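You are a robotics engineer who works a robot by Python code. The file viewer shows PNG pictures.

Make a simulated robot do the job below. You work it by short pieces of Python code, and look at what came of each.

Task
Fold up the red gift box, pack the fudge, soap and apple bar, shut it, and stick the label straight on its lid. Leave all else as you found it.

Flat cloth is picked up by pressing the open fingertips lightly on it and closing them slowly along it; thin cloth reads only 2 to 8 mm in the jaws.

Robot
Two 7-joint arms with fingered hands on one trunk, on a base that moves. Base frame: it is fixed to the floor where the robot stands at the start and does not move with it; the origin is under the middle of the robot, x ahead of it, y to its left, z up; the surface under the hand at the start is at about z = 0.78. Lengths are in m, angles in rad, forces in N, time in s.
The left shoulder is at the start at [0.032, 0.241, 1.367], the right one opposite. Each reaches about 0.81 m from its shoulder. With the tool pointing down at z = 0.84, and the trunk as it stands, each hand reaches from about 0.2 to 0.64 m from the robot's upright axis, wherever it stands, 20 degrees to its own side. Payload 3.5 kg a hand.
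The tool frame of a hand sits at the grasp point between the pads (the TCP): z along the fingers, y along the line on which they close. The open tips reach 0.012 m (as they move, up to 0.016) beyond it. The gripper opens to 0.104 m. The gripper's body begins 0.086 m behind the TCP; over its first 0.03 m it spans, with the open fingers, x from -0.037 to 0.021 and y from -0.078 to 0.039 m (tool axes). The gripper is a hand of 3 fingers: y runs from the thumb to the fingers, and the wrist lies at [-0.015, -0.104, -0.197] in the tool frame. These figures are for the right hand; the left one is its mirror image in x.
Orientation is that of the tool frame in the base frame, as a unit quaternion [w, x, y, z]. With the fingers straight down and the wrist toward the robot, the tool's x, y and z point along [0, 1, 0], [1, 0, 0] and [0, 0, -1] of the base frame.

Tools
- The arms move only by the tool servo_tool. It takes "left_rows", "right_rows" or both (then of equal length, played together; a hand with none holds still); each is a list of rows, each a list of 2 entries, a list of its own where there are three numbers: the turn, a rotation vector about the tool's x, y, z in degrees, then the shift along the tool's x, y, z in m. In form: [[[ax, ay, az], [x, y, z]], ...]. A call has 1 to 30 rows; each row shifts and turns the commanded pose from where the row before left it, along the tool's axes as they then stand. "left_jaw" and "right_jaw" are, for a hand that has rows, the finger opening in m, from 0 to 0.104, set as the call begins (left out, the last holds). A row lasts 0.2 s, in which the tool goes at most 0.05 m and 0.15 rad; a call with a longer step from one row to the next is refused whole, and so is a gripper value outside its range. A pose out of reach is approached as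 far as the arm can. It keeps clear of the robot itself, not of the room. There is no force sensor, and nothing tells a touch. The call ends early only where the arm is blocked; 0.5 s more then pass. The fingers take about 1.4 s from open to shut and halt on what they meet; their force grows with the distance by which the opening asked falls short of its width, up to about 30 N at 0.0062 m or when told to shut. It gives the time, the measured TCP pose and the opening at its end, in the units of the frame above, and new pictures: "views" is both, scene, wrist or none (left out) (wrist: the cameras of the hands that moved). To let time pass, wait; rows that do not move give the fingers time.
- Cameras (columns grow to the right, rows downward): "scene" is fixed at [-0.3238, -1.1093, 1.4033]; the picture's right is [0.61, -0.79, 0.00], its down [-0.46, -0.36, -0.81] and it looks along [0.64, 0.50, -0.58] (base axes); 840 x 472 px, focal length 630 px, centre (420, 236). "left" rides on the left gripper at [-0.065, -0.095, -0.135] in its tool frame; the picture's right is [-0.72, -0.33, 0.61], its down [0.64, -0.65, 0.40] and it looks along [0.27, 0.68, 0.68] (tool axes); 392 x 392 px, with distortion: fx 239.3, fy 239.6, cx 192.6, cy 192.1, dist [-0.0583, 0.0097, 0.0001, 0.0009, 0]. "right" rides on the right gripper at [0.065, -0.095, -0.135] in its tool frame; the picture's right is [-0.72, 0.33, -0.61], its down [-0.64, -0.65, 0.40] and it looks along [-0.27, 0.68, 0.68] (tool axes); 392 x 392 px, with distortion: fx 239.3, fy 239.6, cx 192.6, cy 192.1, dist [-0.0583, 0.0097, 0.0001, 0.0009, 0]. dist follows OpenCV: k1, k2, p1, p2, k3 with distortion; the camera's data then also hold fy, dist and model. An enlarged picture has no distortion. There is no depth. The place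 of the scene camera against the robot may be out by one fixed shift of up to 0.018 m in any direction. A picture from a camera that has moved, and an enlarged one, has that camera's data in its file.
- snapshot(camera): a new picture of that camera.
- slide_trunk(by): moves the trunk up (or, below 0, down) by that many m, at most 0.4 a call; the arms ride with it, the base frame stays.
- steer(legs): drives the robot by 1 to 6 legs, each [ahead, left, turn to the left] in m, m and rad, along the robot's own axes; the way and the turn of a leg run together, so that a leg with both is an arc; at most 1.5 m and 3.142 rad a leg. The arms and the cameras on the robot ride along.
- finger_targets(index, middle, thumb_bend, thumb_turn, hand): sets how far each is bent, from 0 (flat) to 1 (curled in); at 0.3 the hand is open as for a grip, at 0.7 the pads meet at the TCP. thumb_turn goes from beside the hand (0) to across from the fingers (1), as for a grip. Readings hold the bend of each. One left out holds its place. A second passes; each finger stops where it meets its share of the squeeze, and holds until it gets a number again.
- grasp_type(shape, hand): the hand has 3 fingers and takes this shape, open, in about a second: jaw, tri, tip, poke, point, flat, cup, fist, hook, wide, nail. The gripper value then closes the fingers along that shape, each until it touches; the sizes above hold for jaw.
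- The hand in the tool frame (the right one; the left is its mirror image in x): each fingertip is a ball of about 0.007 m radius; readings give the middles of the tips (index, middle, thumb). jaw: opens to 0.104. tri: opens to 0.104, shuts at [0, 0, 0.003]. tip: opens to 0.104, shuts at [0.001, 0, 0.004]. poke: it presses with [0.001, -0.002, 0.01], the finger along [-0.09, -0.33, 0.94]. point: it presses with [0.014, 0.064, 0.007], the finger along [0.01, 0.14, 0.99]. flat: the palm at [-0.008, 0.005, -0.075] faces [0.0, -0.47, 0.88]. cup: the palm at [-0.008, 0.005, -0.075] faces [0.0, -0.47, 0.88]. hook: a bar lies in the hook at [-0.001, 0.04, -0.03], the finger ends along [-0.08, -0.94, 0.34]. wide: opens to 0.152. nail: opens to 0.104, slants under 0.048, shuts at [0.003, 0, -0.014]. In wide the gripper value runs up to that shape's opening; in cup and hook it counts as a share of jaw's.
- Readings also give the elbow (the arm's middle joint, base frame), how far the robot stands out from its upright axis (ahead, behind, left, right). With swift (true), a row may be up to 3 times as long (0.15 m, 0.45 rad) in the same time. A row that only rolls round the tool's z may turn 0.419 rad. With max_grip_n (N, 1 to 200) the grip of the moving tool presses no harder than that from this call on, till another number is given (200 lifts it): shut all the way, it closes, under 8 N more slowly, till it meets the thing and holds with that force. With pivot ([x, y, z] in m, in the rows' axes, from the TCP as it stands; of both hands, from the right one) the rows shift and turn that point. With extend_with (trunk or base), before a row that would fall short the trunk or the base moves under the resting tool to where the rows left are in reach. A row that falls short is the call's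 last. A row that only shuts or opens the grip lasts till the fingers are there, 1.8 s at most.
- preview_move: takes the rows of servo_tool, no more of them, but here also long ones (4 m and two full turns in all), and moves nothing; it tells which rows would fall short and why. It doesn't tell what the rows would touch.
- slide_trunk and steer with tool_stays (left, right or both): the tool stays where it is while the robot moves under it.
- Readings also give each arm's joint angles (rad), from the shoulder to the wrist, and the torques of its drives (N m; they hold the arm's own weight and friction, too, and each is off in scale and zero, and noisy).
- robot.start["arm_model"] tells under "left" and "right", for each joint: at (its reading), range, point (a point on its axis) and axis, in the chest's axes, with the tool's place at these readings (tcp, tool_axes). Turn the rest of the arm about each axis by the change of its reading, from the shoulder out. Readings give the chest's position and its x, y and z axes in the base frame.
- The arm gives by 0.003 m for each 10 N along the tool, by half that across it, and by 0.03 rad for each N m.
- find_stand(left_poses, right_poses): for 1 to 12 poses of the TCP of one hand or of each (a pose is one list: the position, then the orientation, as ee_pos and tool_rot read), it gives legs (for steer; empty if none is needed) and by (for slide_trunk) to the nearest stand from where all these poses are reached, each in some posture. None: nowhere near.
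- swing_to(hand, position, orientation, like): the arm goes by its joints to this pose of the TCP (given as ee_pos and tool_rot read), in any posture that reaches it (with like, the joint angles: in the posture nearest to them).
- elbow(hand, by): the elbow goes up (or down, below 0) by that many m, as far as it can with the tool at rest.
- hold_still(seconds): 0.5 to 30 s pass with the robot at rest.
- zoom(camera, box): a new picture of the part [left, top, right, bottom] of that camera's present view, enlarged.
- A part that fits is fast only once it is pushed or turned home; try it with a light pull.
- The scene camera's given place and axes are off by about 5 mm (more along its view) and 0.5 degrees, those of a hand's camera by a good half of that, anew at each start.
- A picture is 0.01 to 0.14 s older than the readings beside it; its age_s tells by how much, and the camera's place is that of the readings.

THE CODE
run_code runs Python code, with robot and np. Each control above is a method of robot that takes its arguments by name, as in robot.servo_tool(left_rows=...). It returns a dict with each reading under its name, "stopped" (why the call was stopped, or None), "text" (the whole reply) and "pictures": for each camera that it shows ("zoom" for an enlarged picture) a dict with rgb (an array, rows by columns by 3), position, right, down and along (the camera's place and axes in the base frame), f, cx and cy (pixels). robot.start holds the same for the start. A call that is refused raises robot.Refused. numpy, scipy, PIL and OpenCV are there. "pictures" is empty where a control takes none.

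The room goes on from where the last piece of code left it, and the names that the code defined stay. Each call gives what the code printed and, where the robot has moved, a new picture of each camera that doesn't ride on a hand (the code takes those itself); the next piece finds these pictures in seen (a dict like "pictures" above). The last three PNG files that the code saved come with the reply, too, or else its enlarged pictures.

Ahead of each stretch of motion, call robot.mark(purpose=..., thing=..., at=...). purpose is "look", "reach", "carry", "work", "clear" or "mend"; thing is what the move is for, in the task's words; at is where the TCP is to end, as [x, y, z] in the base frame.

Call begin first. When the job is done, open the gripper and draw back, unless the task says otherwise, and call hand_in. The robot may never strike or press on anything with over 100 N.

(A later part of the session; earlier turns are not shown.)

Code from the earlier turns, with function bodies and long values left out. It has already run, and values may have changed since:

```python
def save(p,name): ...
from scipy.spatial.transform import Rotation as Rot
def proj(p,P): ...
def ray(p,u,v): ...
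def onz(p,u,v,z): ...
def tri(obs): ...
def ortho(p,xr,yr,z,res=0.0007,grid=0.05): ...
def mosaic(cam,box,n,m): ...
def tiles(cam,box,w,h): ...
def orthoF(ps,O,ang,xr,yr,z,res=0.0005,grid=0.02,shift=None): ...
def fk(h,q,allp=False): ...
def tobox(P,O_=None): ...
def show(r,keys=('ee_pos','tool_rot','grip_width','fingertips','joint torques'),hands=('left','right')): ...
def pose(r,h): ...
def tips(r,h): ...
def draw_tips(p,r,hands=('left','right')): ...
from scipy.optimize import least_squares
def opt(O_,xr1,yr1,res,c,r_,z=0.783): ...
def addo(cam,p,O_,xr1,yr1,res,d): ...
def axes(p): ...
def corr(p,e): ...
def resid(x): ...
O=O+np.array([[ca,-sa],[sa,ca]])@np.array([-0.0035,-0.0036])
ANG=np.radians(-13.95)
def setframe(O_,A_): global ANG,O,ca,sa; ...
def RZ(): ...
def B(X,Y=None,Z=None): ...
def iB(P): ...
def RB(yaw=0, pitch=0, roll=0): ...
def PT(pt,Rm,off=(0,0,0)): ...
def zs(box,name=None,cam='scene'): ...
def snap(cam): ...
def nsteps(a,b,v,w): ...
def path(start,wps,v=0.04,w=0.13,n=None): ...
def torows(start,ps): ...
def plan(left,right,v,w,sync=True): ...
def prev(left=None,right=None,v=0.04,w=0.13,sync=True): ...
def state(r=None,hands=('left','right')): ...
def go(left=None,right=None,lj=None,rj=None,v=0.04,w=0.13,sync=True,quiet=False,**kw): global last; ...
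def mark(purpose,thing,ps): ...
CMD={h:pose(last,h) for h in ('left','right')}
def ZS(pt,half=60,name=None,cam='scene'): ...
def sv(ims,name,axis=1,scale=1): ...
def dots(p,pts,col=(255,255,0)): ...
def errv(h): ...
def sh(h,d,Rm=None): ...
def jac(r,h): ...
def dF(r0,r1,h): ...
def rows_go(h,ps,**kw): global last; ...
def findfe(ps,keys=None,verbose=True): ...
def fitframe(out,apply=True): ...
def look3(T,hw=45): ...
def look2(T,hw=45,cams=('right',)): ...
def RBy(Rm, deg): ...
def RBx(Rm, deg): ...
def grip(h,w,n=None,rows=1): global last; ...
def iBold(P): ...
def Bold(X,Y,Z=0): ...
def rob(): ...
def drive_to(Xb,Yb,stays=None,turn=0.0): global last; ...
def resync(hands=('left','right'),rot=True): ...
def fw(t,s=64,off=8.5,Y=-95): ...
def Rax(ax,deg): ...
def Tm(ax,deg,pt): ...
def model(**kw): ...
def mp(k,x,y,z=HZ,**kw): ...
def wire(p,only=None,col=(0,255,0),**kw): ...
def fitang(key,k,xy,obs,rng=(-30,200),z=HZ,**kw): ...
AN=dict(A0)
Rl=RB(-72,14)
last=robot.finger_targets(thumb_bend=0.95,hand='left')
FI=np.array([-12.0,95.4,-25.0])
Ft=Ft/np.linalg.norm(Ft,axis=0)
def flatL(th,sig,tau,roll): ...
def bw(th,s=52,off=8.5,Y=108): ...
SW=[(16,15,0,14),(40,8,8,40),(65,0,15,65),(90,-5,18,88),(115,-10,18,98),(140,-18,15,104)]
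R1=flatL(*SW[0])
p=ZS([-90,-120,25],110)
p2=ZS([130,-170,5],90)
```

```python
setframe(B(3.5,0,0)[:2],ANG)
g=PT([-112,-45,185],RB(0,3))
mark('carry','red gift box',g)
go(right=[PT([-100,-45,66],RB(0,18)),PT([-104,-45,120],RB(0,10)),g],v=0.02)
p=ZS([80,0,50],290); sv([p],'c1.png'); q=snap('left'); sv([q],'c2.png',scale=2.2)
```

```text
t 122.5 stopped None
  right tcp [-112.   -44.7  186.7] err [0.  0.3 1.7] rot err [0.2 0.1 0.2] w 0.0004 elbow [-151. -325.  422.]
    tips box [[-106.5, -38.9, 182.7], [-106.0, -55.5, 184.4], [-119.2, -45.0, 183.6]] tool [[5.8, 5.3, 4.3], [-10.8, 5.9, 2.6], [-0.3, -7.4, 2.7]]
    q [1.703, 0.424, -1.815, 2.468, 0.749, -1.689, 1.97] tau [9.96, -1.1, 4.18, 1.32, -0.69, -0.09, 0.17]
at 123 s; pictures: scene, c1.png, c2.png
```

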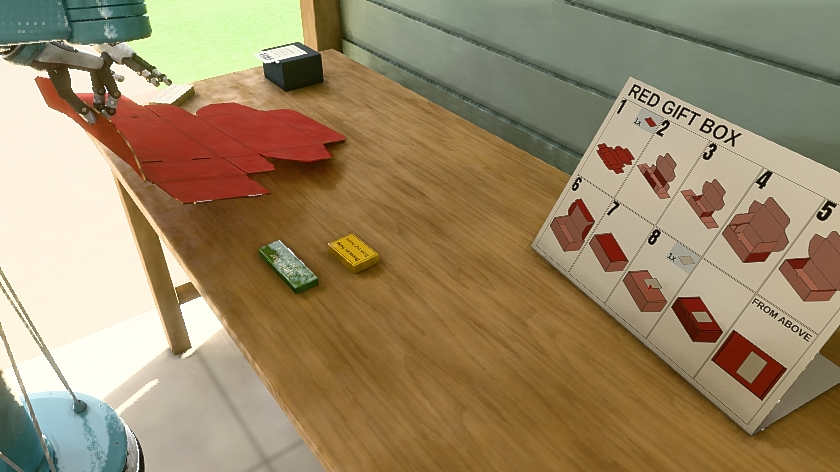

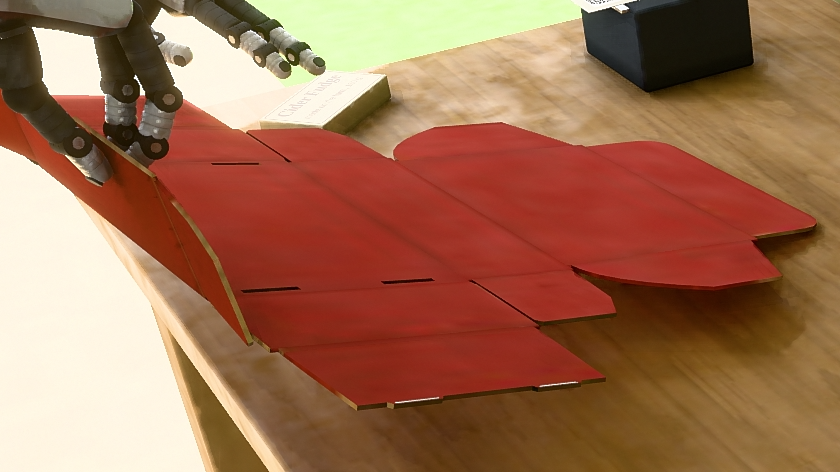

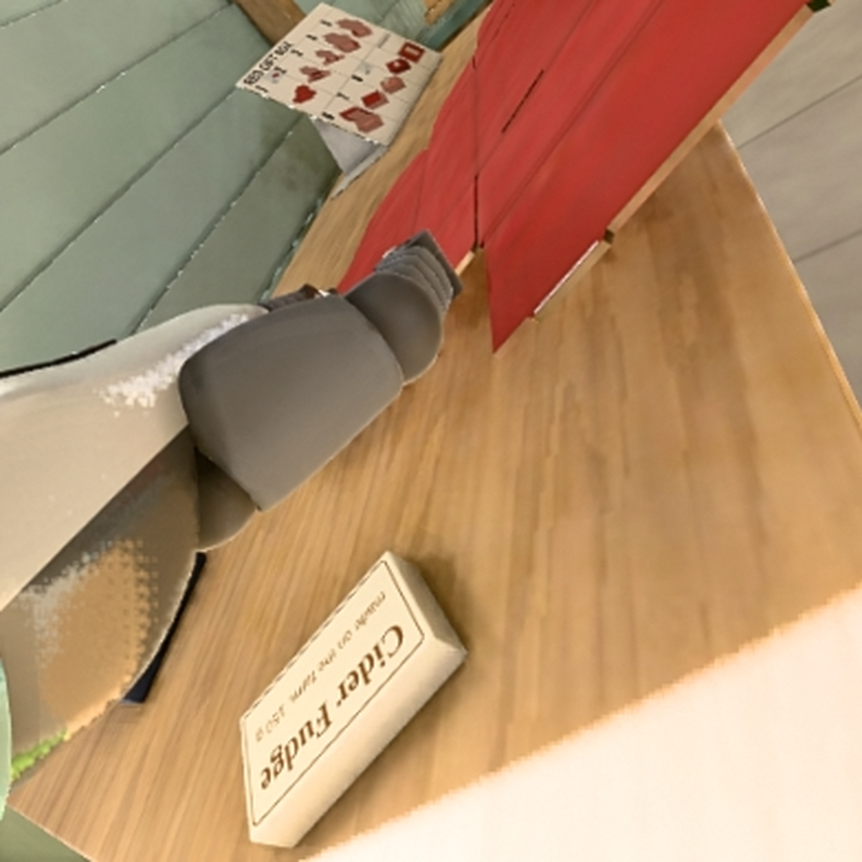

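```python
def fitpose(obs,free=(),x0=None,prior=None):
    free=list(free)
    def P_(x,k,xy):
        a=dict(zip(free,x[6:])); v=mp(k,xy[0],xy[1],xy[2] if len(xy)>2 else 2.8,**a)
        return Rot.from_rotvec(np.radians(x[3:6])).apply(v)+x[:3]
    def res(x):
        o=[]
        for p,uv,k,xy in obs: o+=list(np.cross(ray(p,*uv),B(P_(x,k,xy))-p['position'])*1000)
        o+=[(x[6+i]-AN[k])*0.02 for i,k in enumerate(free)]
        if prior is not None: o+=list(np.array(x[:6])*prior)
        return o
    x=np.array(list(x0 if x0 is not None else [0]*6)+[AN[k] for k in free],float)
    s=least_squares(res,x); print('pose',s.x[:6].round(1),dict(zip(free,s.x[6:].round(1))),'rms',np.sqrt(np.mean(s.fun**2)).round(2))
    return s.x,(lambda k,xy:P_(s.x,k,xy))
obs=[(p,(408,281),'floor',(43,-118.6)),(p,(271,290),'floor',(-43,-118.6)),(p,(235,163),'floor',(43,118.6)),(p,(557,385),'iR',(43,-286.5)),(p,(417,401),'iR',(-43,-286.5)),
 (p,(615,314),'ebR',(140,-199)),(p,(780,276),'lR',(286,-182)),(p,(502,122),'lL',(286,182)),(p,(754,238),'lid',(317,-114)),(p,(155,175),'f',(-158.5,-122,1.4)),
 (q,(568/2.2,277/2.2),'iL',(43,286.5)),(q,(523/2.2,100/2.2),'floor',(43,118.6))]
x,PP=fitpose(obs,('b','lid','sL','sR','f'),x0=[-30,0,100,0,15,0])
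for k,xy in (('b',(133,110,0)),('b',(156,110,0)),('ebL',(133,199,0)),('ebL',(84,199,0)),('iL',(75,285,0)),('tuck',(389,0,0)),('floor',(-81,0,0)),('lL',(200,165,0))): print(k,xy,PP(k,xy).round(1))
```

```text
pose [-29.8  -1.5  98.    0.1  18.3  -0.4] {'b': np.float64(3.2), 'lid': np.float64(1.9), 'sL': np.float64(-1.2), 'sR': np.float64(-0.2), 'f': np.float64(66.7)} rms 0.74
b (133, 110, 0) [ 98.2 107.5  58.9]
b (156, 110, 0) [120.4 107.3  52.9]
ebL (133, 199, 0) [ 98.9 196.5  58.9]
ebL (84, 199, 0) [ 51.6 196.9  71.7]
iL (75, 285, 0) [ 42.5 282.9  71.1]
tuck (389, 0, 0) [ 3.464e+02 -4.400e+00 -3.000e-01]
floor (-81, 0, 0) [-106.7   -0.9  123.5]
lL (200, 165, 0) [163.7 162.   42.8]
at 123 s; pictures: none, as the robot has not moved
```

```python
print('fudge',[iB(Bold(*c))[:2].round(0).tolist() for c in ((-120,332),(-153,377),(-62,445),(-30,400))])
FI=np.array(last['left_fingertips'][0])*1000; print(FI,last['left_fingertips'])
Ra=RZ()@Rax([0,0,1],6)@RZ().T@R1
Lw=[PT([108,238,75],RZ()@Rax([0,0,1],8)@RZ().T@flatL(16,15,0,8),FI),PT([104,232,32],Ra,FI),PT([102,185,24],R1,FI),PT([102,108,11],R1,FI)]
prev(left=Lw)
```

```text
fudge [[148.0, 290.0], [120.0, 338.0], [216.0, 397.0], [244.0, 349.0]]
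[-12.   95.4 -25. ] [[-0.012, 0.0954, -0.025], [0.0106, 0.1055, -0.0197], [-0.0485, 0.0423, -0.0534]]
6 rows: every row is in reach
left fingertips at the last pose, as now bent (base frame): [[0.334, 0.0, 0.792], [0.356, -0.014, 0.794], [0.302, 0.063, 0.796]]
at 123 s; pictures: scene
```

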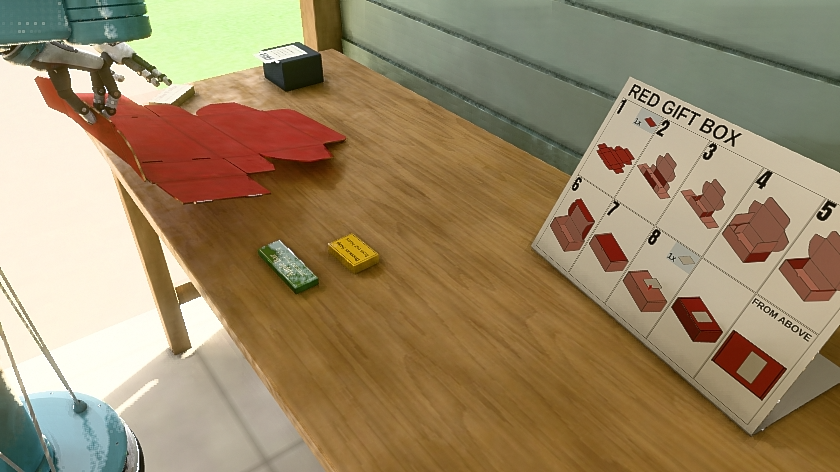

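```python
import inspect
print(state())
print(O,ANG)
print(AN)
print(SW)
for w_ in Lw: print(np.round(iB(w_[0]),1), w_[2:] )
p=snap('scene')
sv([p['rgb']],'s.png',scale=1.6)
```

```text
t 122.5 stopped None
  left tcp [ 89.4 317.8  50.5] err [ 0.9 -0.2  0.5] rot err [ 0.3 -0.2  0.1] w 0.0566 elbow [-218.  470.  252.]
    tips box [[104.7, 231.6, 97.4], [129.6, 228.0, 94.6], [52.2, 275.9, 112.6]] tool [[-12.0, 95.4, -25.0], [10.6, 105.5, -19.7], [-48.5, 42.3, -53.4]]
    q [0.649, 0.785, -0.436, 1.173, 1.728, -1.215, -1.337] tau [10.51, 6.85, 4.41, 2.61, 0.83, 0.13, 0.09]
  right tcp [-112.   -44.7  186.7] err [0.  0.3 1.7] rot err [0.2 0.1 0.2] w 0.0004 elbow [-151. -325.  422.]
    tips box [[-106.5, -38.9, 182.7], [-106.0, -55.5, 184.4], [-119.2, -45.0, 183.6]] tool [[5.8, 5.3, 4.3], [-10.8, 5.9, 2.6], [-0.3, -7.4, 2.7]]
    q [1.703, 0.424, -1.815, 2.468, 0.749, -1.689, 1.97] tau [9.96, -1.1, 4.18, 1.32, -0.69, -0.09, 0.17]
None
[ 0.21900119 -0.09405018] -0.12902222700542618
{'f': np.float64(77.0), 'b': 0, 'lid': 0, 'tuck': 0, 'efL': -9, 'efR': np.float64(-9.5), 'ebL': 0, 'ebR': 0, 'sL': 0, 'sR': 0, 'mL': 0, 'mR': 0, 'iL': 0, 'iR': 0, 'lL': 0, 'lR': 0}
[(16, 15, 0, 14), (40, 8, 8, 40), (65, 0, 15, 65), (90, -5, 18, 88), (115, -10, 18, 98), (140, -18, 15, 104)]
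[111.1 326.1  29.1] ()
[117.1 320.5 -11.2] ()
[124.3 271.6 -19.2] ()
[124.3 194.6 -32.2] ()
at 123 s; pictures: s.png
```

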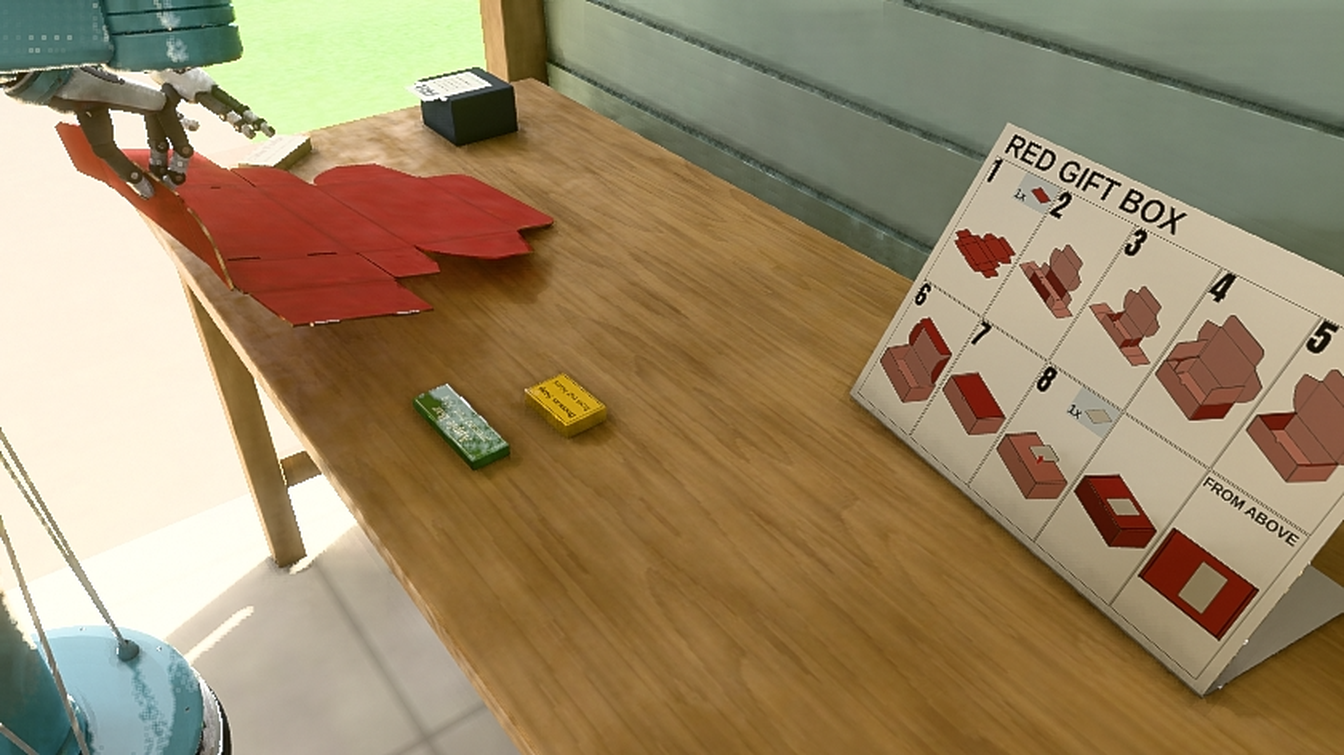

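```python
def showR(R):
    Rb=RZ().T@R
    return 'x%s y%s z%s'%(np.round(Rb[:,0],2),np.round(Rb[:,1],2),np.round(Rb[:,2],2))
for w_ in Lw:
    print('tcp',np.round(iB(w_[0]),1),'idx',np.round(iB(w_[0]+w_[1]@(np.array(FI)/1000)),1),'mid',np.round(iB(w_[0]+w_[1]@(np.array([10.6,105.5,-19.7])/1000)),1),'thumb',np.round(iB(w_[0]+w_[1]@(np.array([-48.5,42.3,-53.4])/1000)),1),showR(w_[1]))
for s_ in SW:
    R_=flatL(*s_); q_=PT(bw(s_[0]),R_,FI)
    print(s_,'idx',np.round(iB(bw(s_[0])),1),'mid',np.round(iB(q_[0]+R_@(np.array([10.6,105.5,-19.7])/1000)),1),'wrist',np.round(iB(q_[0]+R_@(np.array([15,-104,-197])/1000)),1),showR(R_))
pl=snap('left');pr=snap('right')
sv([pl['rgb'],pr['rgb']],'h.png',scale=2)
```

```text
tcp [111.1 326.1  29.1] idx [108. 238.  75.] mid [132.3 231.1  75.6] thumb [ 60.2 288.9  84. ] x[0.97 0.17 0.14] y[ 0.14 -0.96  0.25] z[ 0.18 -0.22 -0.96]
tcp [117.1 320.5 -11.2] idx [104. 232.  32.] mid [127.7 223.6  34.9] thumb [ 58.6 285.6  37.3] x[0.96 0.11 0.24] y[ 0.05 -0.97  0.24] z[ 0.26 -0.22 -0.94]
tcp [124.3 271.6 -19.2] idx [102. 185.  24.] mid [124.7 174.1  26.9] thumb [ 62.5 243.1  29.3] x[0.97 0.01 0.24] y[-0.05 -0.97  0.24] z[ 0.24 -0.24 -0.94]
tcp [124.3 194.6 -32.2] idx [102. 108.  11.] mid [124.7  97.1  13.9] thumb [ 62.5 166.1  16.3] x[0.97 0.01 0.24] y[-0.05 -0.97  0.24] z[ 0.24 -0.24 -0.94]
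(16, 15, 0, 14) idx [118095.3 124322.1   6781.9] mid [156.   97.1  10.4] wrist [128.7 343.3 128.7] x[0.97 0.01 0.24] y[-0.05 -0.97  0.24] z[ 0.24 -0.24 -0.94]
(40, 8, 8, 40) idx [111123.2 123417.5  27533.1] mid [143.1  93.6  40.7] wrist [116.1 349.7 135.7] x[ 0.76 -0.14  0.64] y[-0.33 -0.92  0.19] z[ 0.56 -0.36 -0.75]
(65, 0, 15, 65) idx [ 95634.8 121408.   44155.2] mid [118.4  91.1  62.2] wrist [101.2 350.  151.8] x[ 0.41 -0.26  0.88] y[-0.54 -0.84 -0.  ] z[ 0.74 -0.47 -0.48]
(90, -5, 18, 88) idx [ 74631.  118682.9  52619.5] mid [89.  90.2 71.4] wrist [ 58.2 347.6 161.5] x[ 0.03 -0.31  0.95] y[-0.56 -0.8  -0.24] z[ 0.83 -0.52 -0.2 ]
(115, -10, 18, 98) idx [ 52047.8 115752.9  51339.8] mid [63.3 89.6 69.2] wrist [ 15.3 344.1 160.3] x[-0.13 -0.34  0.93] y[-0.5  -0.79 -0.36] z[ 0.86 -0.51 -0.07]
(140, -18, 15, 104) idx [ 32116.8 113167.   40555.8] mid [41.3 89.  57.2] wrist [-11.  340.2 154.6] x[-0.22 -0.38  0.9 ] y[-0.48 -0.76 -0.44] z[ 0.85 -0.53 -0.01]
at 123 s; pictures: h.png
```

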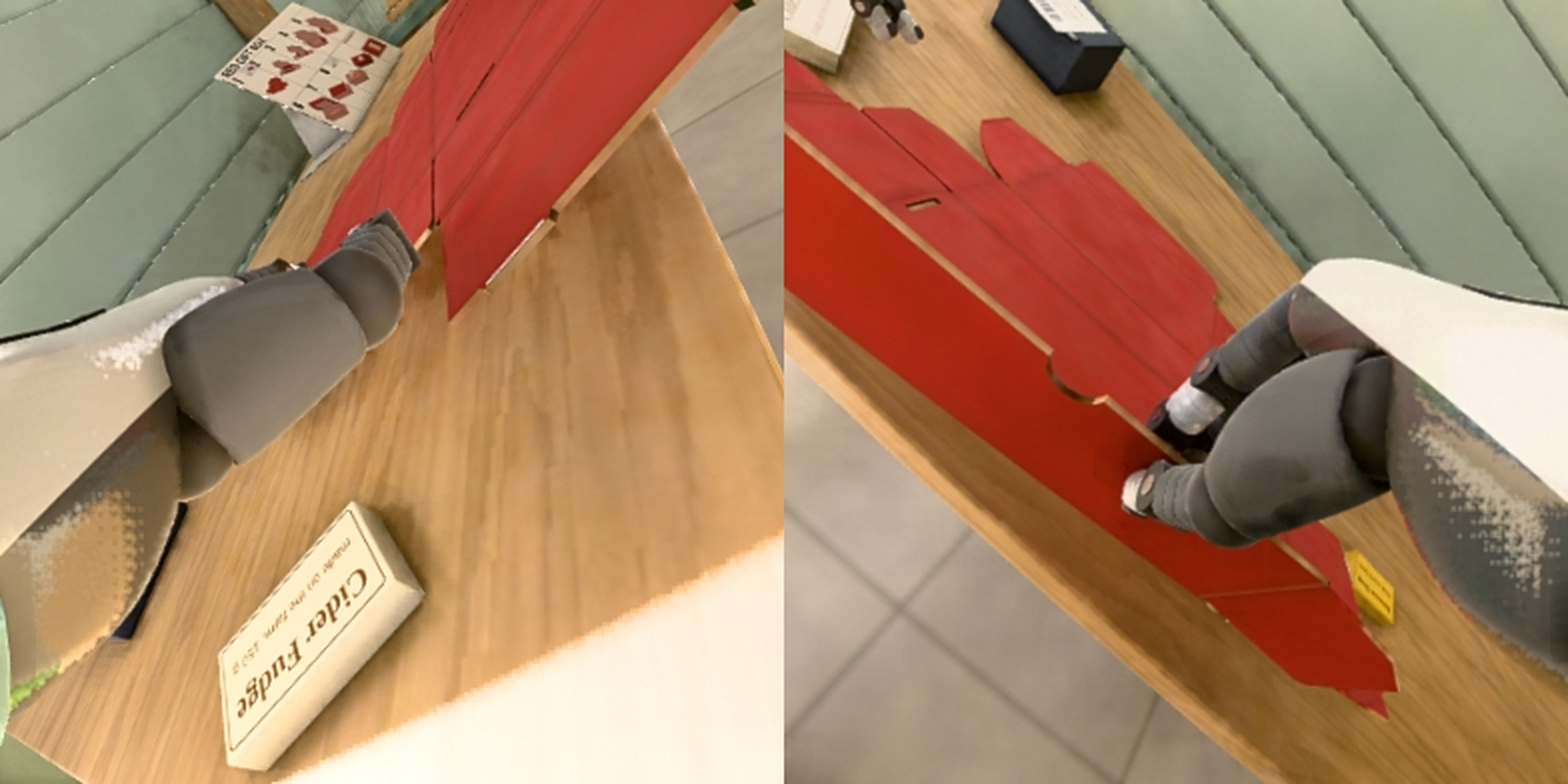

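```python
mark('reach','back wall of the red gift box',Lw[-1])
go(left=Lw[:3],v=0.03)
p=zs([0,20,300,190]); pl=snap('left'); pr=snap('right')
sv([draw_tips(p,last)],'s.png',scale=1.3); sv([pl['rgb'],pr['rgb']],'h.png',scale=2)
```

```text
t 124.1 stopped None
  left tcp [123.2 271.7 -19.5] err [-1.1  0.  -0.3] rot err [ 0.3 -0.3  0. ] w 0.0564 elbow [-161.  394.  244.]
    tips box [[101.1, 184.8, 23.3], [123.7, 173.9, 26.0], [61.6, 242.8, 29.2]] tool [[-12.0, 95.4, -25.0], [10.6, 105.5, -19.7], [-48.5, 42.3, -53.4]]
    q [0.85, 0.496, -0.489, 0.639, 1.66, -1.274, -2.004] tau [11.9, 4.93, 2.54, 3.36, 0.87, -0.21, 0.18]
at 124 s; pictures: scene, s.png, h.png
```

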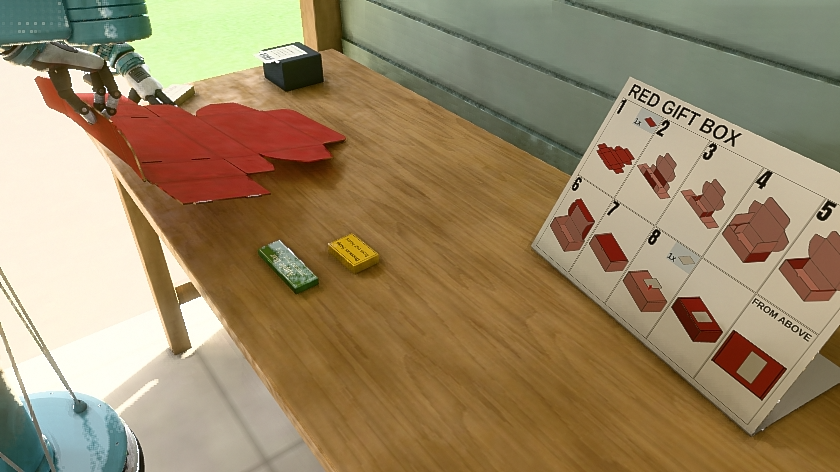

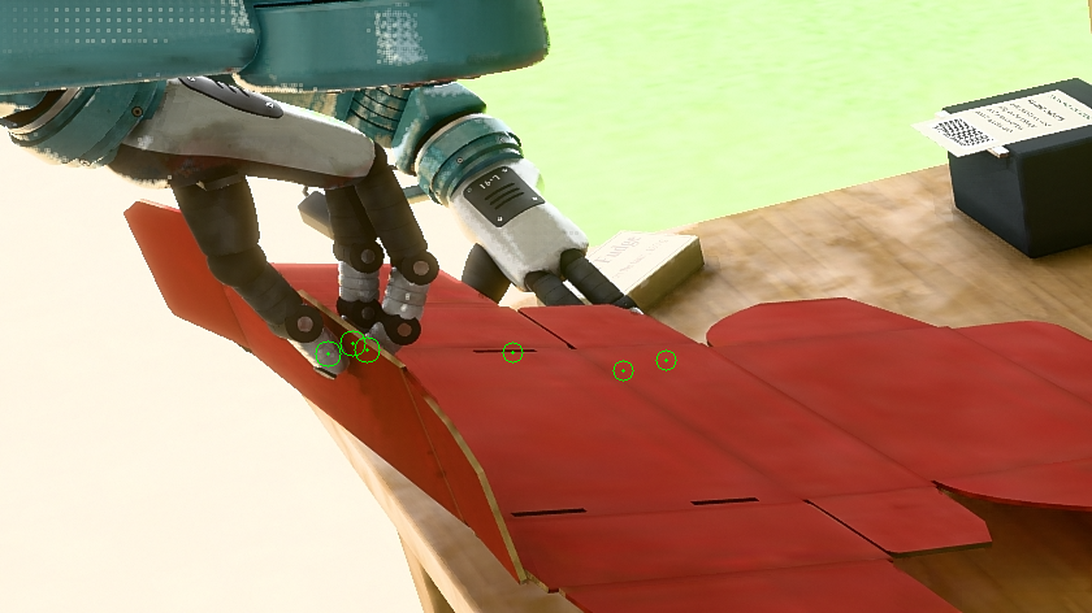

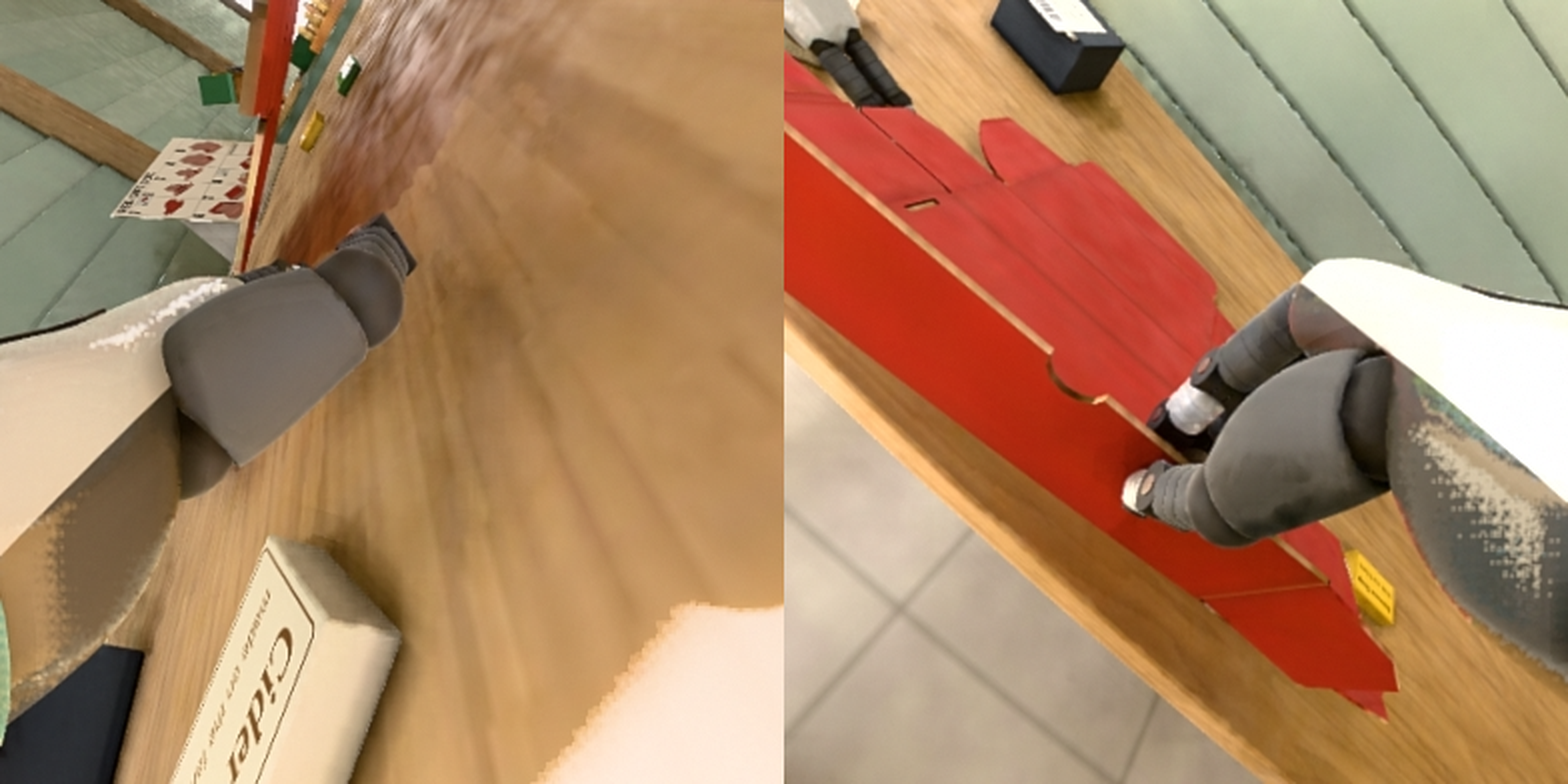

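```python
go(left=Lw[3:],v=0.03)
Rw=[(B(-124,-45,120),RB(0,12)),(B(-135,-45,61),RB(0,22),0.02)]
prev(right=Rw,v=0.03)
p=zs([0,20,300,190]); pl=snap('left'); pr=snap('right')
sv([draw_tips(p,last)],'s.png',scale=1.3); sv([pl['rgb'],pr['rgb']],'h.png',scale=2)
```

```text
t 125.1 stopped None
  left tcp [127.  194.2 -31.5] err [ 2.7 -0.4  0.7] rot err [ 0.2 -0.4 -0.2] w 0.0564 elbow [-162.  363.  232.]
    tips box [[105.3, 107.4, 11.6], [128.0, 96.5, 14.3], [65.6, 165.3, 17.4]] tool [[-12.0, 95.4, -25.0], [10.6, 105.5, -19.7], [-48.5, 42.3, -53.4]]
    q [0.84, 0.398, -0.583, 0.705, 1.646, -1.134, -1.897] tau [12.04, 2.56, 2.68, 3.45, 1.01, -0.42, 0.09]
6 rows: right hand would fall short: row 2, 3, 4, 5, 6 (row 2: the arm would meet the robot's body; short by 0.006 m and 0.017 rad; the last pose is in reach with the trunk moved by 0.05 m; with extend_with the robot looks for a place from which the rows are in reach)
right fingertips at the last pose, as now bent (base frame): [[0.086, -0.116, 0.839], [0.084, -0.133, 0.841], [0.073, -0.12, 0.836]]
at 125 s; pictures: scene, s.png, h.png
```

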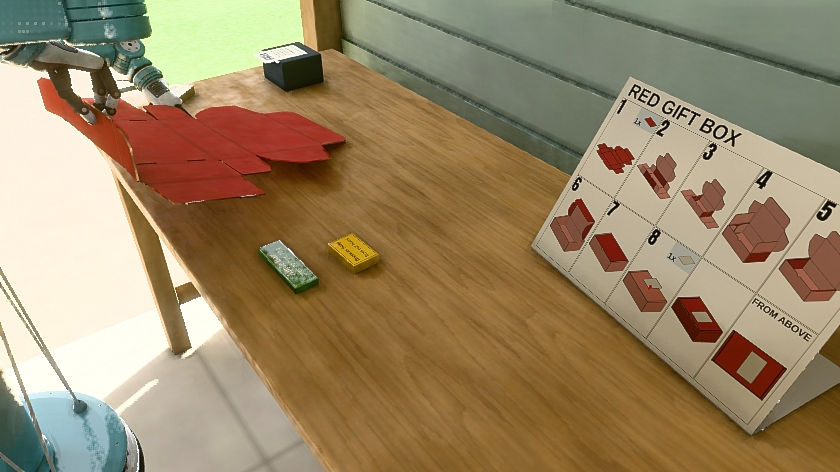

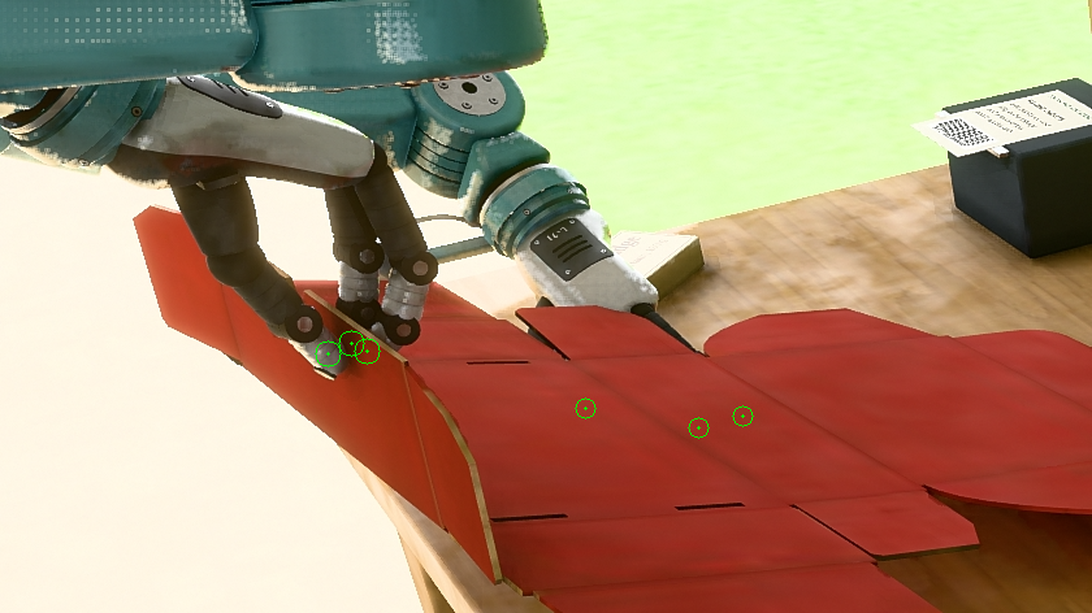

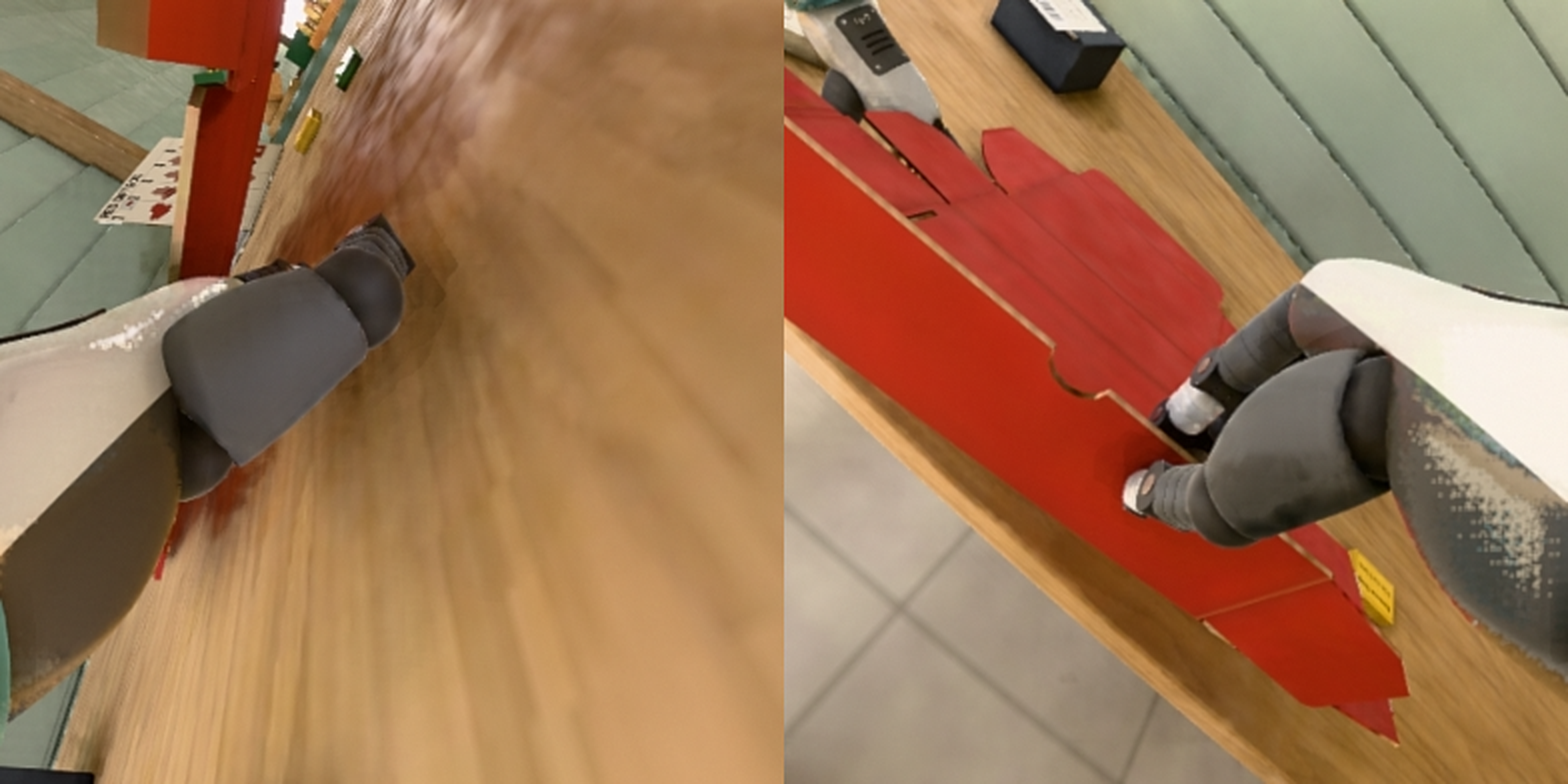

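```python
for Rw in [[(B(-115,-45,120),RB(0,6)),(B(-122,-45,63),RB(0,12),0.02)],
           [(B(-112,-45,120),RB(0,3)),(B(-118,-45,63),RB(0,5),0.02)],
           [(B(-112,-45,120),RB(0,8)),(B(-118,-45,63),RB(0,16),0.02)],
           [(B(-108,-45,120),RB(0,10)),(B(-110,-45,62),RB(0,20),0.02)]]:
    prev(right=Rw,v=0.03)
print(last['text'])
```

```text
6 rows: every row is in reach
right fingertips at the last pose, as now bent (base frame): [[0.098, -0.118, 0.84], [0.097, -0.135, 0.841], [0.085, -0.122, 0.839]]
6 rows: every row is in reach
right fingertips at the last pose, as now bent (base frame): [[0.102, -0.118, 0.84], [0.101, -0.135, 0.841], [0.088, -0.122, 0.84]]
6 rows: every row is in reach
right fingertips at the last pose, as now bent (base frame): [[0.103, -0.118, 0.841], [0.101, -0.135, 0.842], [0.089, -0.123, 0.838]]
6 rows: every row is in reach
right fingertips at the last pose, as now bent (base frame): [[0.111, -0.119, 0.84], [0.109, -0.136, 0.841], [0.097, -0.124, 0.837]]
t: 125.1
left_ee_pos: [0.3699, 0.0822, 0.749]
left_tool_rot: [0.127, 0.983, -0.072, 0.11]
left_grip_width: 0.0564
left_shape: fingers
left_bend: [0.0, 0.0, 0.93, 0.04]
left_fingertips: [[-0.012, 0.0954, -0.025], [0.0106, 0.1055, -0.0197], [-0.0485, 0.0423, -0.0534]]
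left_joint angles: [0.84, 0.398, -0.583, 0.705, 1.646, -1.134, -1.897]
left_joint torques: [12.04, 2.56, 2.68, 3.45, 1.01, -0.42, 0.09]
left_elbow: [0.1052, 0.2864, 1.0126]
right_ee_pos: [0.1023, -0.1242, 0.9668]
right_tool_rot: [0.017, 0.753, 0.658, 0.017]
right_grip_width: 0.0004
right_shape: jaw
right_bend: [0.7, 0.71, 0.7, 1.0]
right_fingertips: [[0.0058, 0.0053, 0.0043], [-0.0108, 0.0059, 0.0026], [-0.0003, -0.0074, 0.0027]]
right_joint angles: [1.702, 0.424, -1.817, 2.468, 0.744, -1.689, 1.97]
right_joint torques: [10.46, -0.78, 4.74, 1.68, -0.87, 0.02, 0.24]
right_elbow: [0.0272, -0.3967, 1.2028]
left joints allow a turn about the tool's z of: [0.175, -1.92]
trunk travel left (down, up): [-0.308, 0.446]
robot x, y, heading: [-0.2296, 0.0125, -0.236]
stands out: [0.593, 0.24, 0.417, 0.409]
chest position: [-0.1905, 0.004, 1.214]
chest axes: [[0.9657, -0.2297, -0.1215], [0.2314, 0.9729, -0.0001], [0.1182, -0.0281, 0.9926]]
at 125 s; pictures: scene
```

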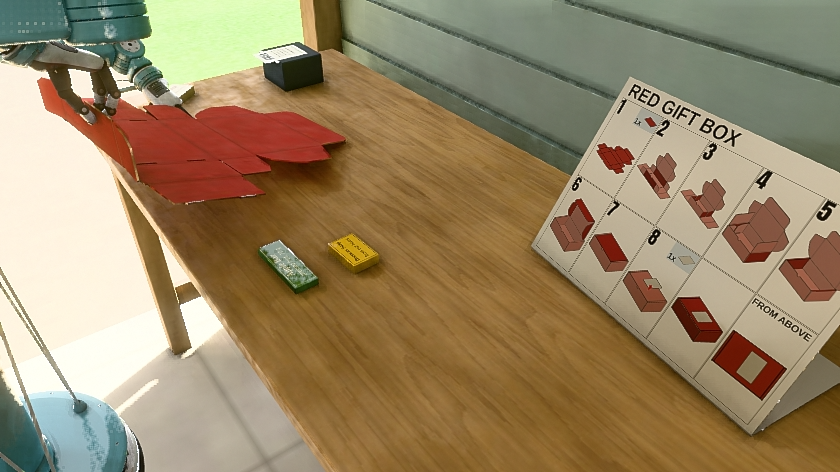

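```python
Rw=[(B(-115,-45,120),RB(0,6)),(B(-123,-45,63),RB(0,12),0.02)]
prev(right=Rw,v=0.03)
mark('carry','red gift box blank',Rw[-1])
go(right=Rw,v=0.03)
state()
p=zs([0,30,360,232]); pl=snap('left'); pr=snap('right')
sv([draw_tips(p,last)],'s.png',scale=1.3); sv([pl['rgb'],pr['rgb']],'h.png',scale=2)
```

```text
6 rows: every row is in reach
right fingertips at the last pose, as now bent (base frame): [[0.098, -0.118, 0.84], [0.096, -0.135, 0.842], [0.084, -0.122, 0.839]]
t 126.7 stopped None
  right tcp [-123.7  -44.9   62.4] err [-0.7  0.1 -0.6] rot err [0.2 0.  0. ] w 0.0011 elbow [-155. -299.  332.]
    tips box [[-117.7, -39.1, 59.3], [-118.2, -54.6, 60.1], [-131.5, -44.6, 58.5]] tool [[5.8, 5.3, 4.3], [-9.7, 5.0, 3.4], [0.3, -8.4, 2.2]]
    q [1.414, 0.316, -2.196, 2.313, 0.141, -1.737, 2.14] tau [8.51, -1.07, 2.92, 2.82, -0.5, -0.42, 0.17]
t 126.7 stopped None
  left tcp [126.9 194.7 -31.6] err [2.6 0.1 0.6] rot err [ 0.5 -0.2 -0.1] w 0.0564 elbow [-160.  362.  233.]
    tips box [[104.9, 107.7, 11.0], [127.6, 96.8, 13.7], [65.3, 165.6, 16.9]] tool [[-12.0, 95.4, -25.0], [10.6, 105.5, -19.7], [-48.5, 42.3, -53.4]]
    q [0.836, 0.401, -0.583, 0.716, 1.644, -1.131, -1.892] tau [13.09, 3.24, 2.95, 3.24, 0.97, -0.06, 0.09]
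  right tcp [-123.7  -44.9   62.4] err [-0.7  0.1 -0.6] rot err [0.2 0.  0. ] w 0.0011 elbow [-155. -299.  332.]
    tips box [[-117.7, -39.1, 59.3], [-118.2, -54.6, 60.1], [-131.5, -44.6, 58.5]] tool [[5.8, 5.3, 4.3], [-9.7, 5.0, 3.4], [0.3, -8.4, 2.2]]
    q [1.414, 0.316, -2.196, 2.313, 0.141, -1.737, 2.14] tau [8.51, -1.07, 2.92, 2.82, -0.5, -0.42, 0.17]
at 127 s; pictures: scene, s.png, h.png
```

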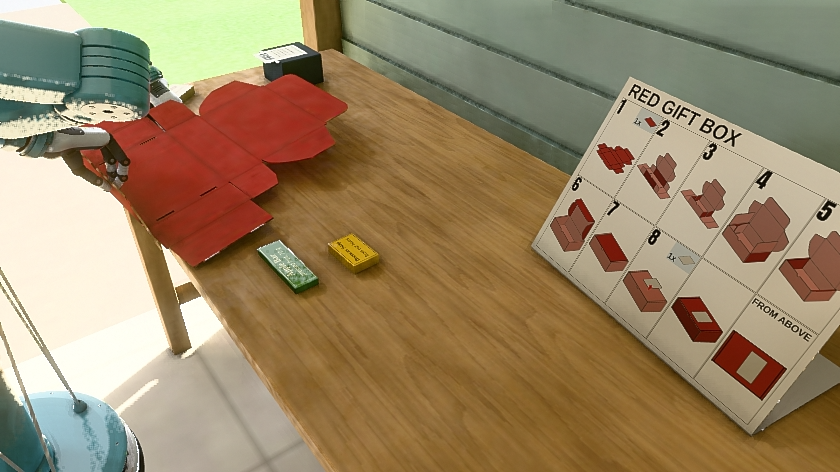

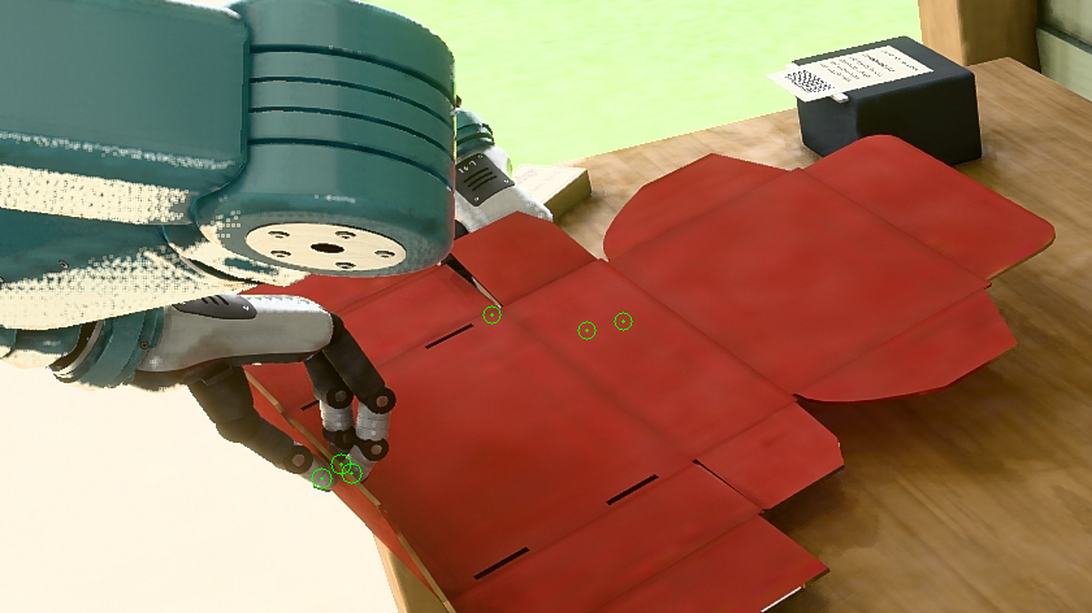

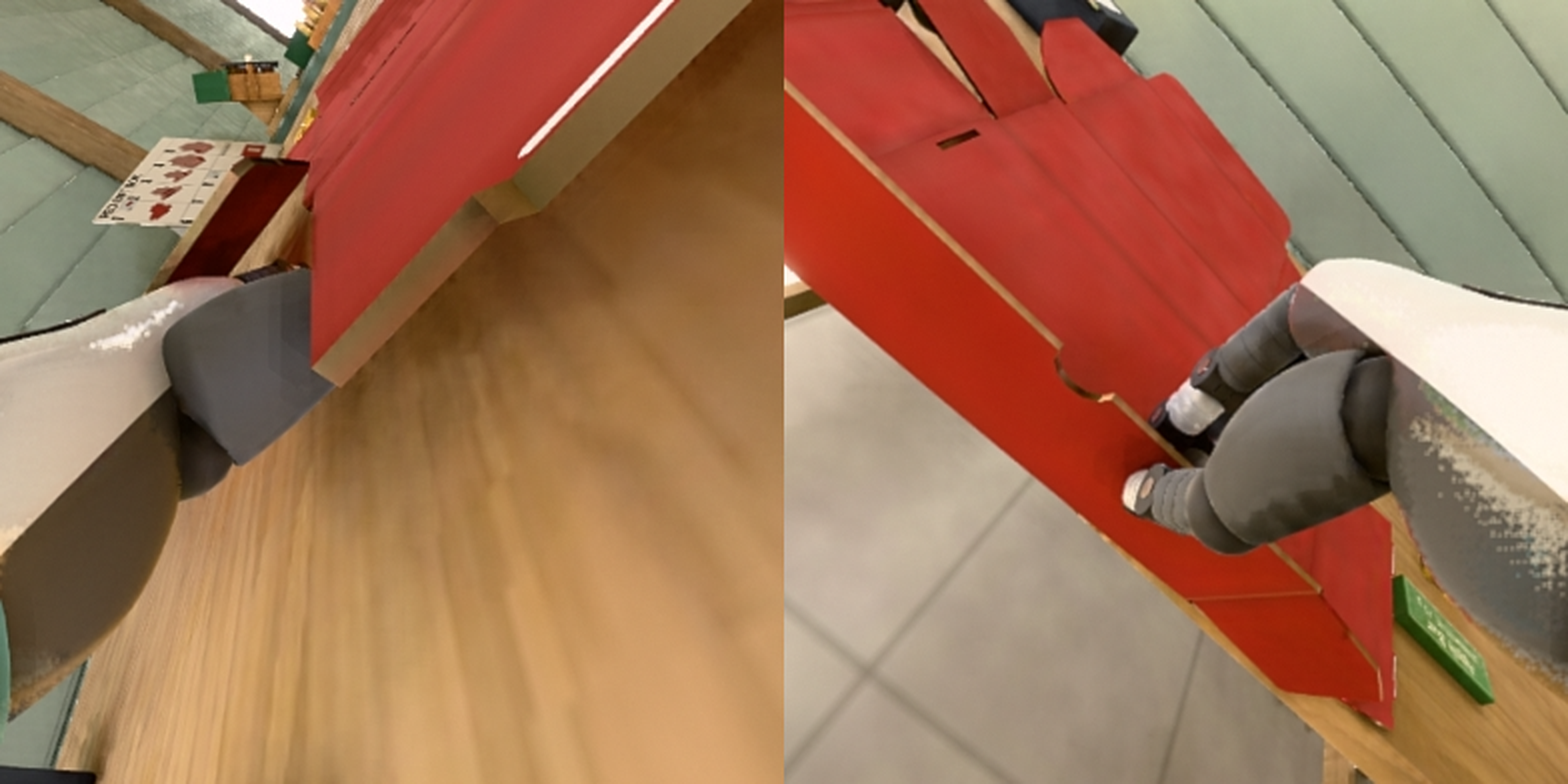

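```python
AN.update(f=68,efR=-5,efL=-5)
s=1.3
obs=[(p,(449/s,336/s),'floor',(43,118.6)),(p,(632/s,489/s),'floor',(43,-118.6)),(p,(501/s,563/s),'floor',(-43,-118.6)),
     (p,(607/s,260/s),'lid',(159,114)),(p,(797/s,397/s),'lid',(159,-114)),(p,(803/s,169/s),'lid',(317,114)),(p,(988/s,285/s),'lid',(317,-114)),
     (p,(828/s,571/s),'iR',(75,-285)),(pr,(87,69.5),'floor',(43,118.6)),(pr,((1075-784)/2,384/2),'f',(-148,0,1.4)),(pr,((1047-784)/2+7,101/2),'lid',(159,114))]
x,Pf=fitpose(obs,free=['b','lid','f','sR'],x0=[-15,0,15,0,-5,0])
for k,xy in [('floor',(0,0)),('floor',(-81,-125)),('floor',(-81,125)),('floor',(81,125)),('floor',(81,-125)),('b',(159,122)),('sL',(82,203)),('iL',(75,285)),('f',(-158.5,-45))]:
    print(k,xy,Pf(k,xy).round(1))
```

```text
pose [-25.9   4.4  17.4   4.   -7.6  -1.3] {'b': np.float64(1.9), 'lid': np.float64(-1.0), 'f': np.float64(81.9), 'sR': np.float64(5.9)} rms 1.29
floor (0, 0) [-26.2   4.2  20.1]
floor (-81, -125) [-108.8 -118.2    0.7]
floor (-81, 125) [-104.2  131.1   18.3]
floor (81, 125) [ 56.3 126.7  39.6]
floor (81, -125) [  51.8 -122.6   22. ]
b (159, 122) [133.1 121.4  52.1]
sL (82, 203) [ 58.7 204.5  45.2]
iL (75, 285) [ 53.2 286.4  50.1]
f (-158.5, -45) [-126.7  -43.3   79.8]
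at 127 s; pictures: none, as the robot has not moved
```

```python
setframe(B(-26,4.4,0)[:2],ANG+np.radians(-1.3))
state()
HP={'idx':FI,'mid':(10.6,105.5,-19.7),'th':(-48.5,42.3,-53.4),'thbase':(-35,-15,-85),'cam':(-65,-95,-135),'wrist':(15,-104,-197)}
for s_ in SW:
    q_=PT(bw(s_[0],s=48,Y=104),flatL(*s_),FI)
    print(s_,{k:np.round(iB(q_[0]+q_[1]@(np.array(v)/1000))).astype(int).tolist() for k,v in HP.items()})
q_=CMD['left'];print({k:np.round(iB(q_[0]+q_[1]@(np.array(v)/1000))).astype(int).tolist() for k,v in HP.items()})
Rh=RB(90,0,-35)
q_=(B(-5,10,12),Rh)
print(showR(Rh),{k:np.round(iB(q_[0]+q_[1]@(np.array(v)/1000))).astype(int).tolist() for k,v in {'idx':(6,37,4),'mid':(-11,37,4),'th':(0,-37,3),'knuckle':(-28,50,-80),'kn2':(24,50,-80),'cam':(65,-95,-135),'wrist':(-15,-104,-197)}.items()})
print(rob())
```

```text
t 126.7 stopped None
  left tcp [148.5 193.7 -31.6] err [2.6 0.1 0.6] rot err [ 0.5 -0.2 -0.1] w 0.0564 elbow [-142.  355.  233.]
    tips box [[128.6, 106.2, 11.0], [151.5, 95.9, 13.7], [87.6, 163.2, 16.9]] tool [[-12.0, 95.4, -25.0], [10.6, 105.5, -19.7], [-48.5, 42.3, -53.4]]
    q [0.836, 0.401, -0.583, 0.716, 1.644, -1.131, -1.892] tau [13.09, 3.24, 2.95, 3.24, 0.97, -0.06, 0.09]
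  right tcp [-96.6 -51.6  62.4] err [-0.7  0.  -0.6] rot err [0.2 0.  0. ] w 0.0011 elbow [-122. -306.  332.]
    tips box [[-90.7, -45.6, 59.3], [-90.8, -61.1, 60.1], [-104.4, -51.4, 58.5]] tool [[5.8, 5.3, 4.3], [-9.7, 5.0, 3.4], [0.3, -8.4, 2.2]]
    q [1.414, 0.316, -2.196, 2.313, 0.141, -1.737, 2.14] tau [8.51, -1.07, 2.92, 2.82, -0.5, -0.42, 0.17]
(16, 15, 0, 14) {'idx': [129, 104, 6], 'mid': [152, 93, 9], 'th': [90, 162, 12], 'thbase': [98, 225, 31], 'cam': [61, 315, 52], 'wrist': [125, 339, 128]}
(40, 8, 8, 40) {'idx': [123, 104, 26], 'mid': [140, 90, 38], 'th': [97, 168, 14], 'thbase': [109, 231, 35], 'cam': [84, 326, 38], 'wrist': [113, 346, 133]}
(65, 0, 15, 65) {'idx': [109, 104, 41], 'mid': [117, 87, 59], 'th': [101, 172, 23], 'thbase': [114, 231, 50], 'cam': [108, 330, 48], 'wrist': [99, 346, 148]}
(90, -5, 18, 88) {'idx': [90, 104, 49], 'mid': [89, 86, 67], 'th': [94, 172, 33], 'thbase': [100, 230, 66], 'cam': [102, 329, 67], 'wrist': [58, 344, 158]}
(115, -10, 18, 98) {'idx': [68, 104, 48], 'mid': [65, 86, 66], 'th': [75, 173, 35], 'thbase': [75, 230, 71], 'cam': [76, 329, 75], 'wrist': [17, 340, 157]}
(140, -18, 15, 104) {'idx': [50, 104, 39], 'mid': [44, 85, 55], 'th': [59, 173, 30], 'thbase': [56, 228, 67], 'cam': [58, 327, 76], 'wrist': [-8, 336, 152]}
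{'idx': [126, 106, 11], 'mid': [149, 96, 14], 'th': [85, 164, 16], 'thbase': [92, 227, 36], 'cam': [53, 316, 57], 'wrist': [116, 342, 132]}
x[-0.82  0.   -0.57] y[0. 1. 0.] z[ 0.57 -0.   -0.82] {'idx': [-8, 47, 5], 'mid': [6, 47, 15], 'th': [-3, -27, 10], 'knuckle': [-28, 60, 94], 'kn2': [-71, 60, 64], 'cam': [-136, -85, 85], 'wrist': [-106, -94, 182]}
(array([-433.,   34.]), np.float64(-4.8))
at 127 s; pictures: none, as the robot has not moved
```

```python
for Yh,roll,yaw in [(10,-30,90),(35,-30,90),(55,-30,90),(35,-30,75),(45,-35,90)]:
    Rh=RB(yaw,3,roll)
    Rw=[(B(-92,-50,100),RB(8,8,-2)),(B(-45,-25,112),RB(50,5,-15)),(B(-15,Yh-8,70),RB(yaw-5,3,roll+2)),(B(-8,Yh,8),Rh)]
    print(Yh,roll,yaw,end=' '); prev(right=Rw)
```

```text
10 -30 90 14 rows: every row is in reach
right fingertips at the last pose, as now bent (base frame): [[0.185, -0.07, 0.782], [0.198, -0.072, 0.791], [0.187, -0.083, 0.786]]
35 -30 90 14 rows: every row is in reach
right fingertips at the last pose, as now bent (base frame): [[0.189, -0.045, 0.782], [0.202, -0.047, 0.791], [0.191, -0.059, 0.786]]
55 -30 90 14 rows: every row is in reach
right fingertips at the last pose, as now bent (base frame): [[0.192, -0.025, 0.782], [0.205, -0.027, 0.791], [0.194, -0.039, 0.786]]
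35 -30 75 12 rows: every row is in reach
right fingertips at the last pose, as now bent (base frame): [[0.19, -0.045, 0.782], [0.203, -0.05, 0.791], [0.189, -0.058, 0.786]]
45 -35 90 14 rows: every row is in reach
right fingertips at the last pose, as now bent (base frame): [[0.191, -0.035, 0.782], [0.203, -0.037, 0.792], [0.193, -0.049, 0.786]]
at 127 s; pictures: scene
```

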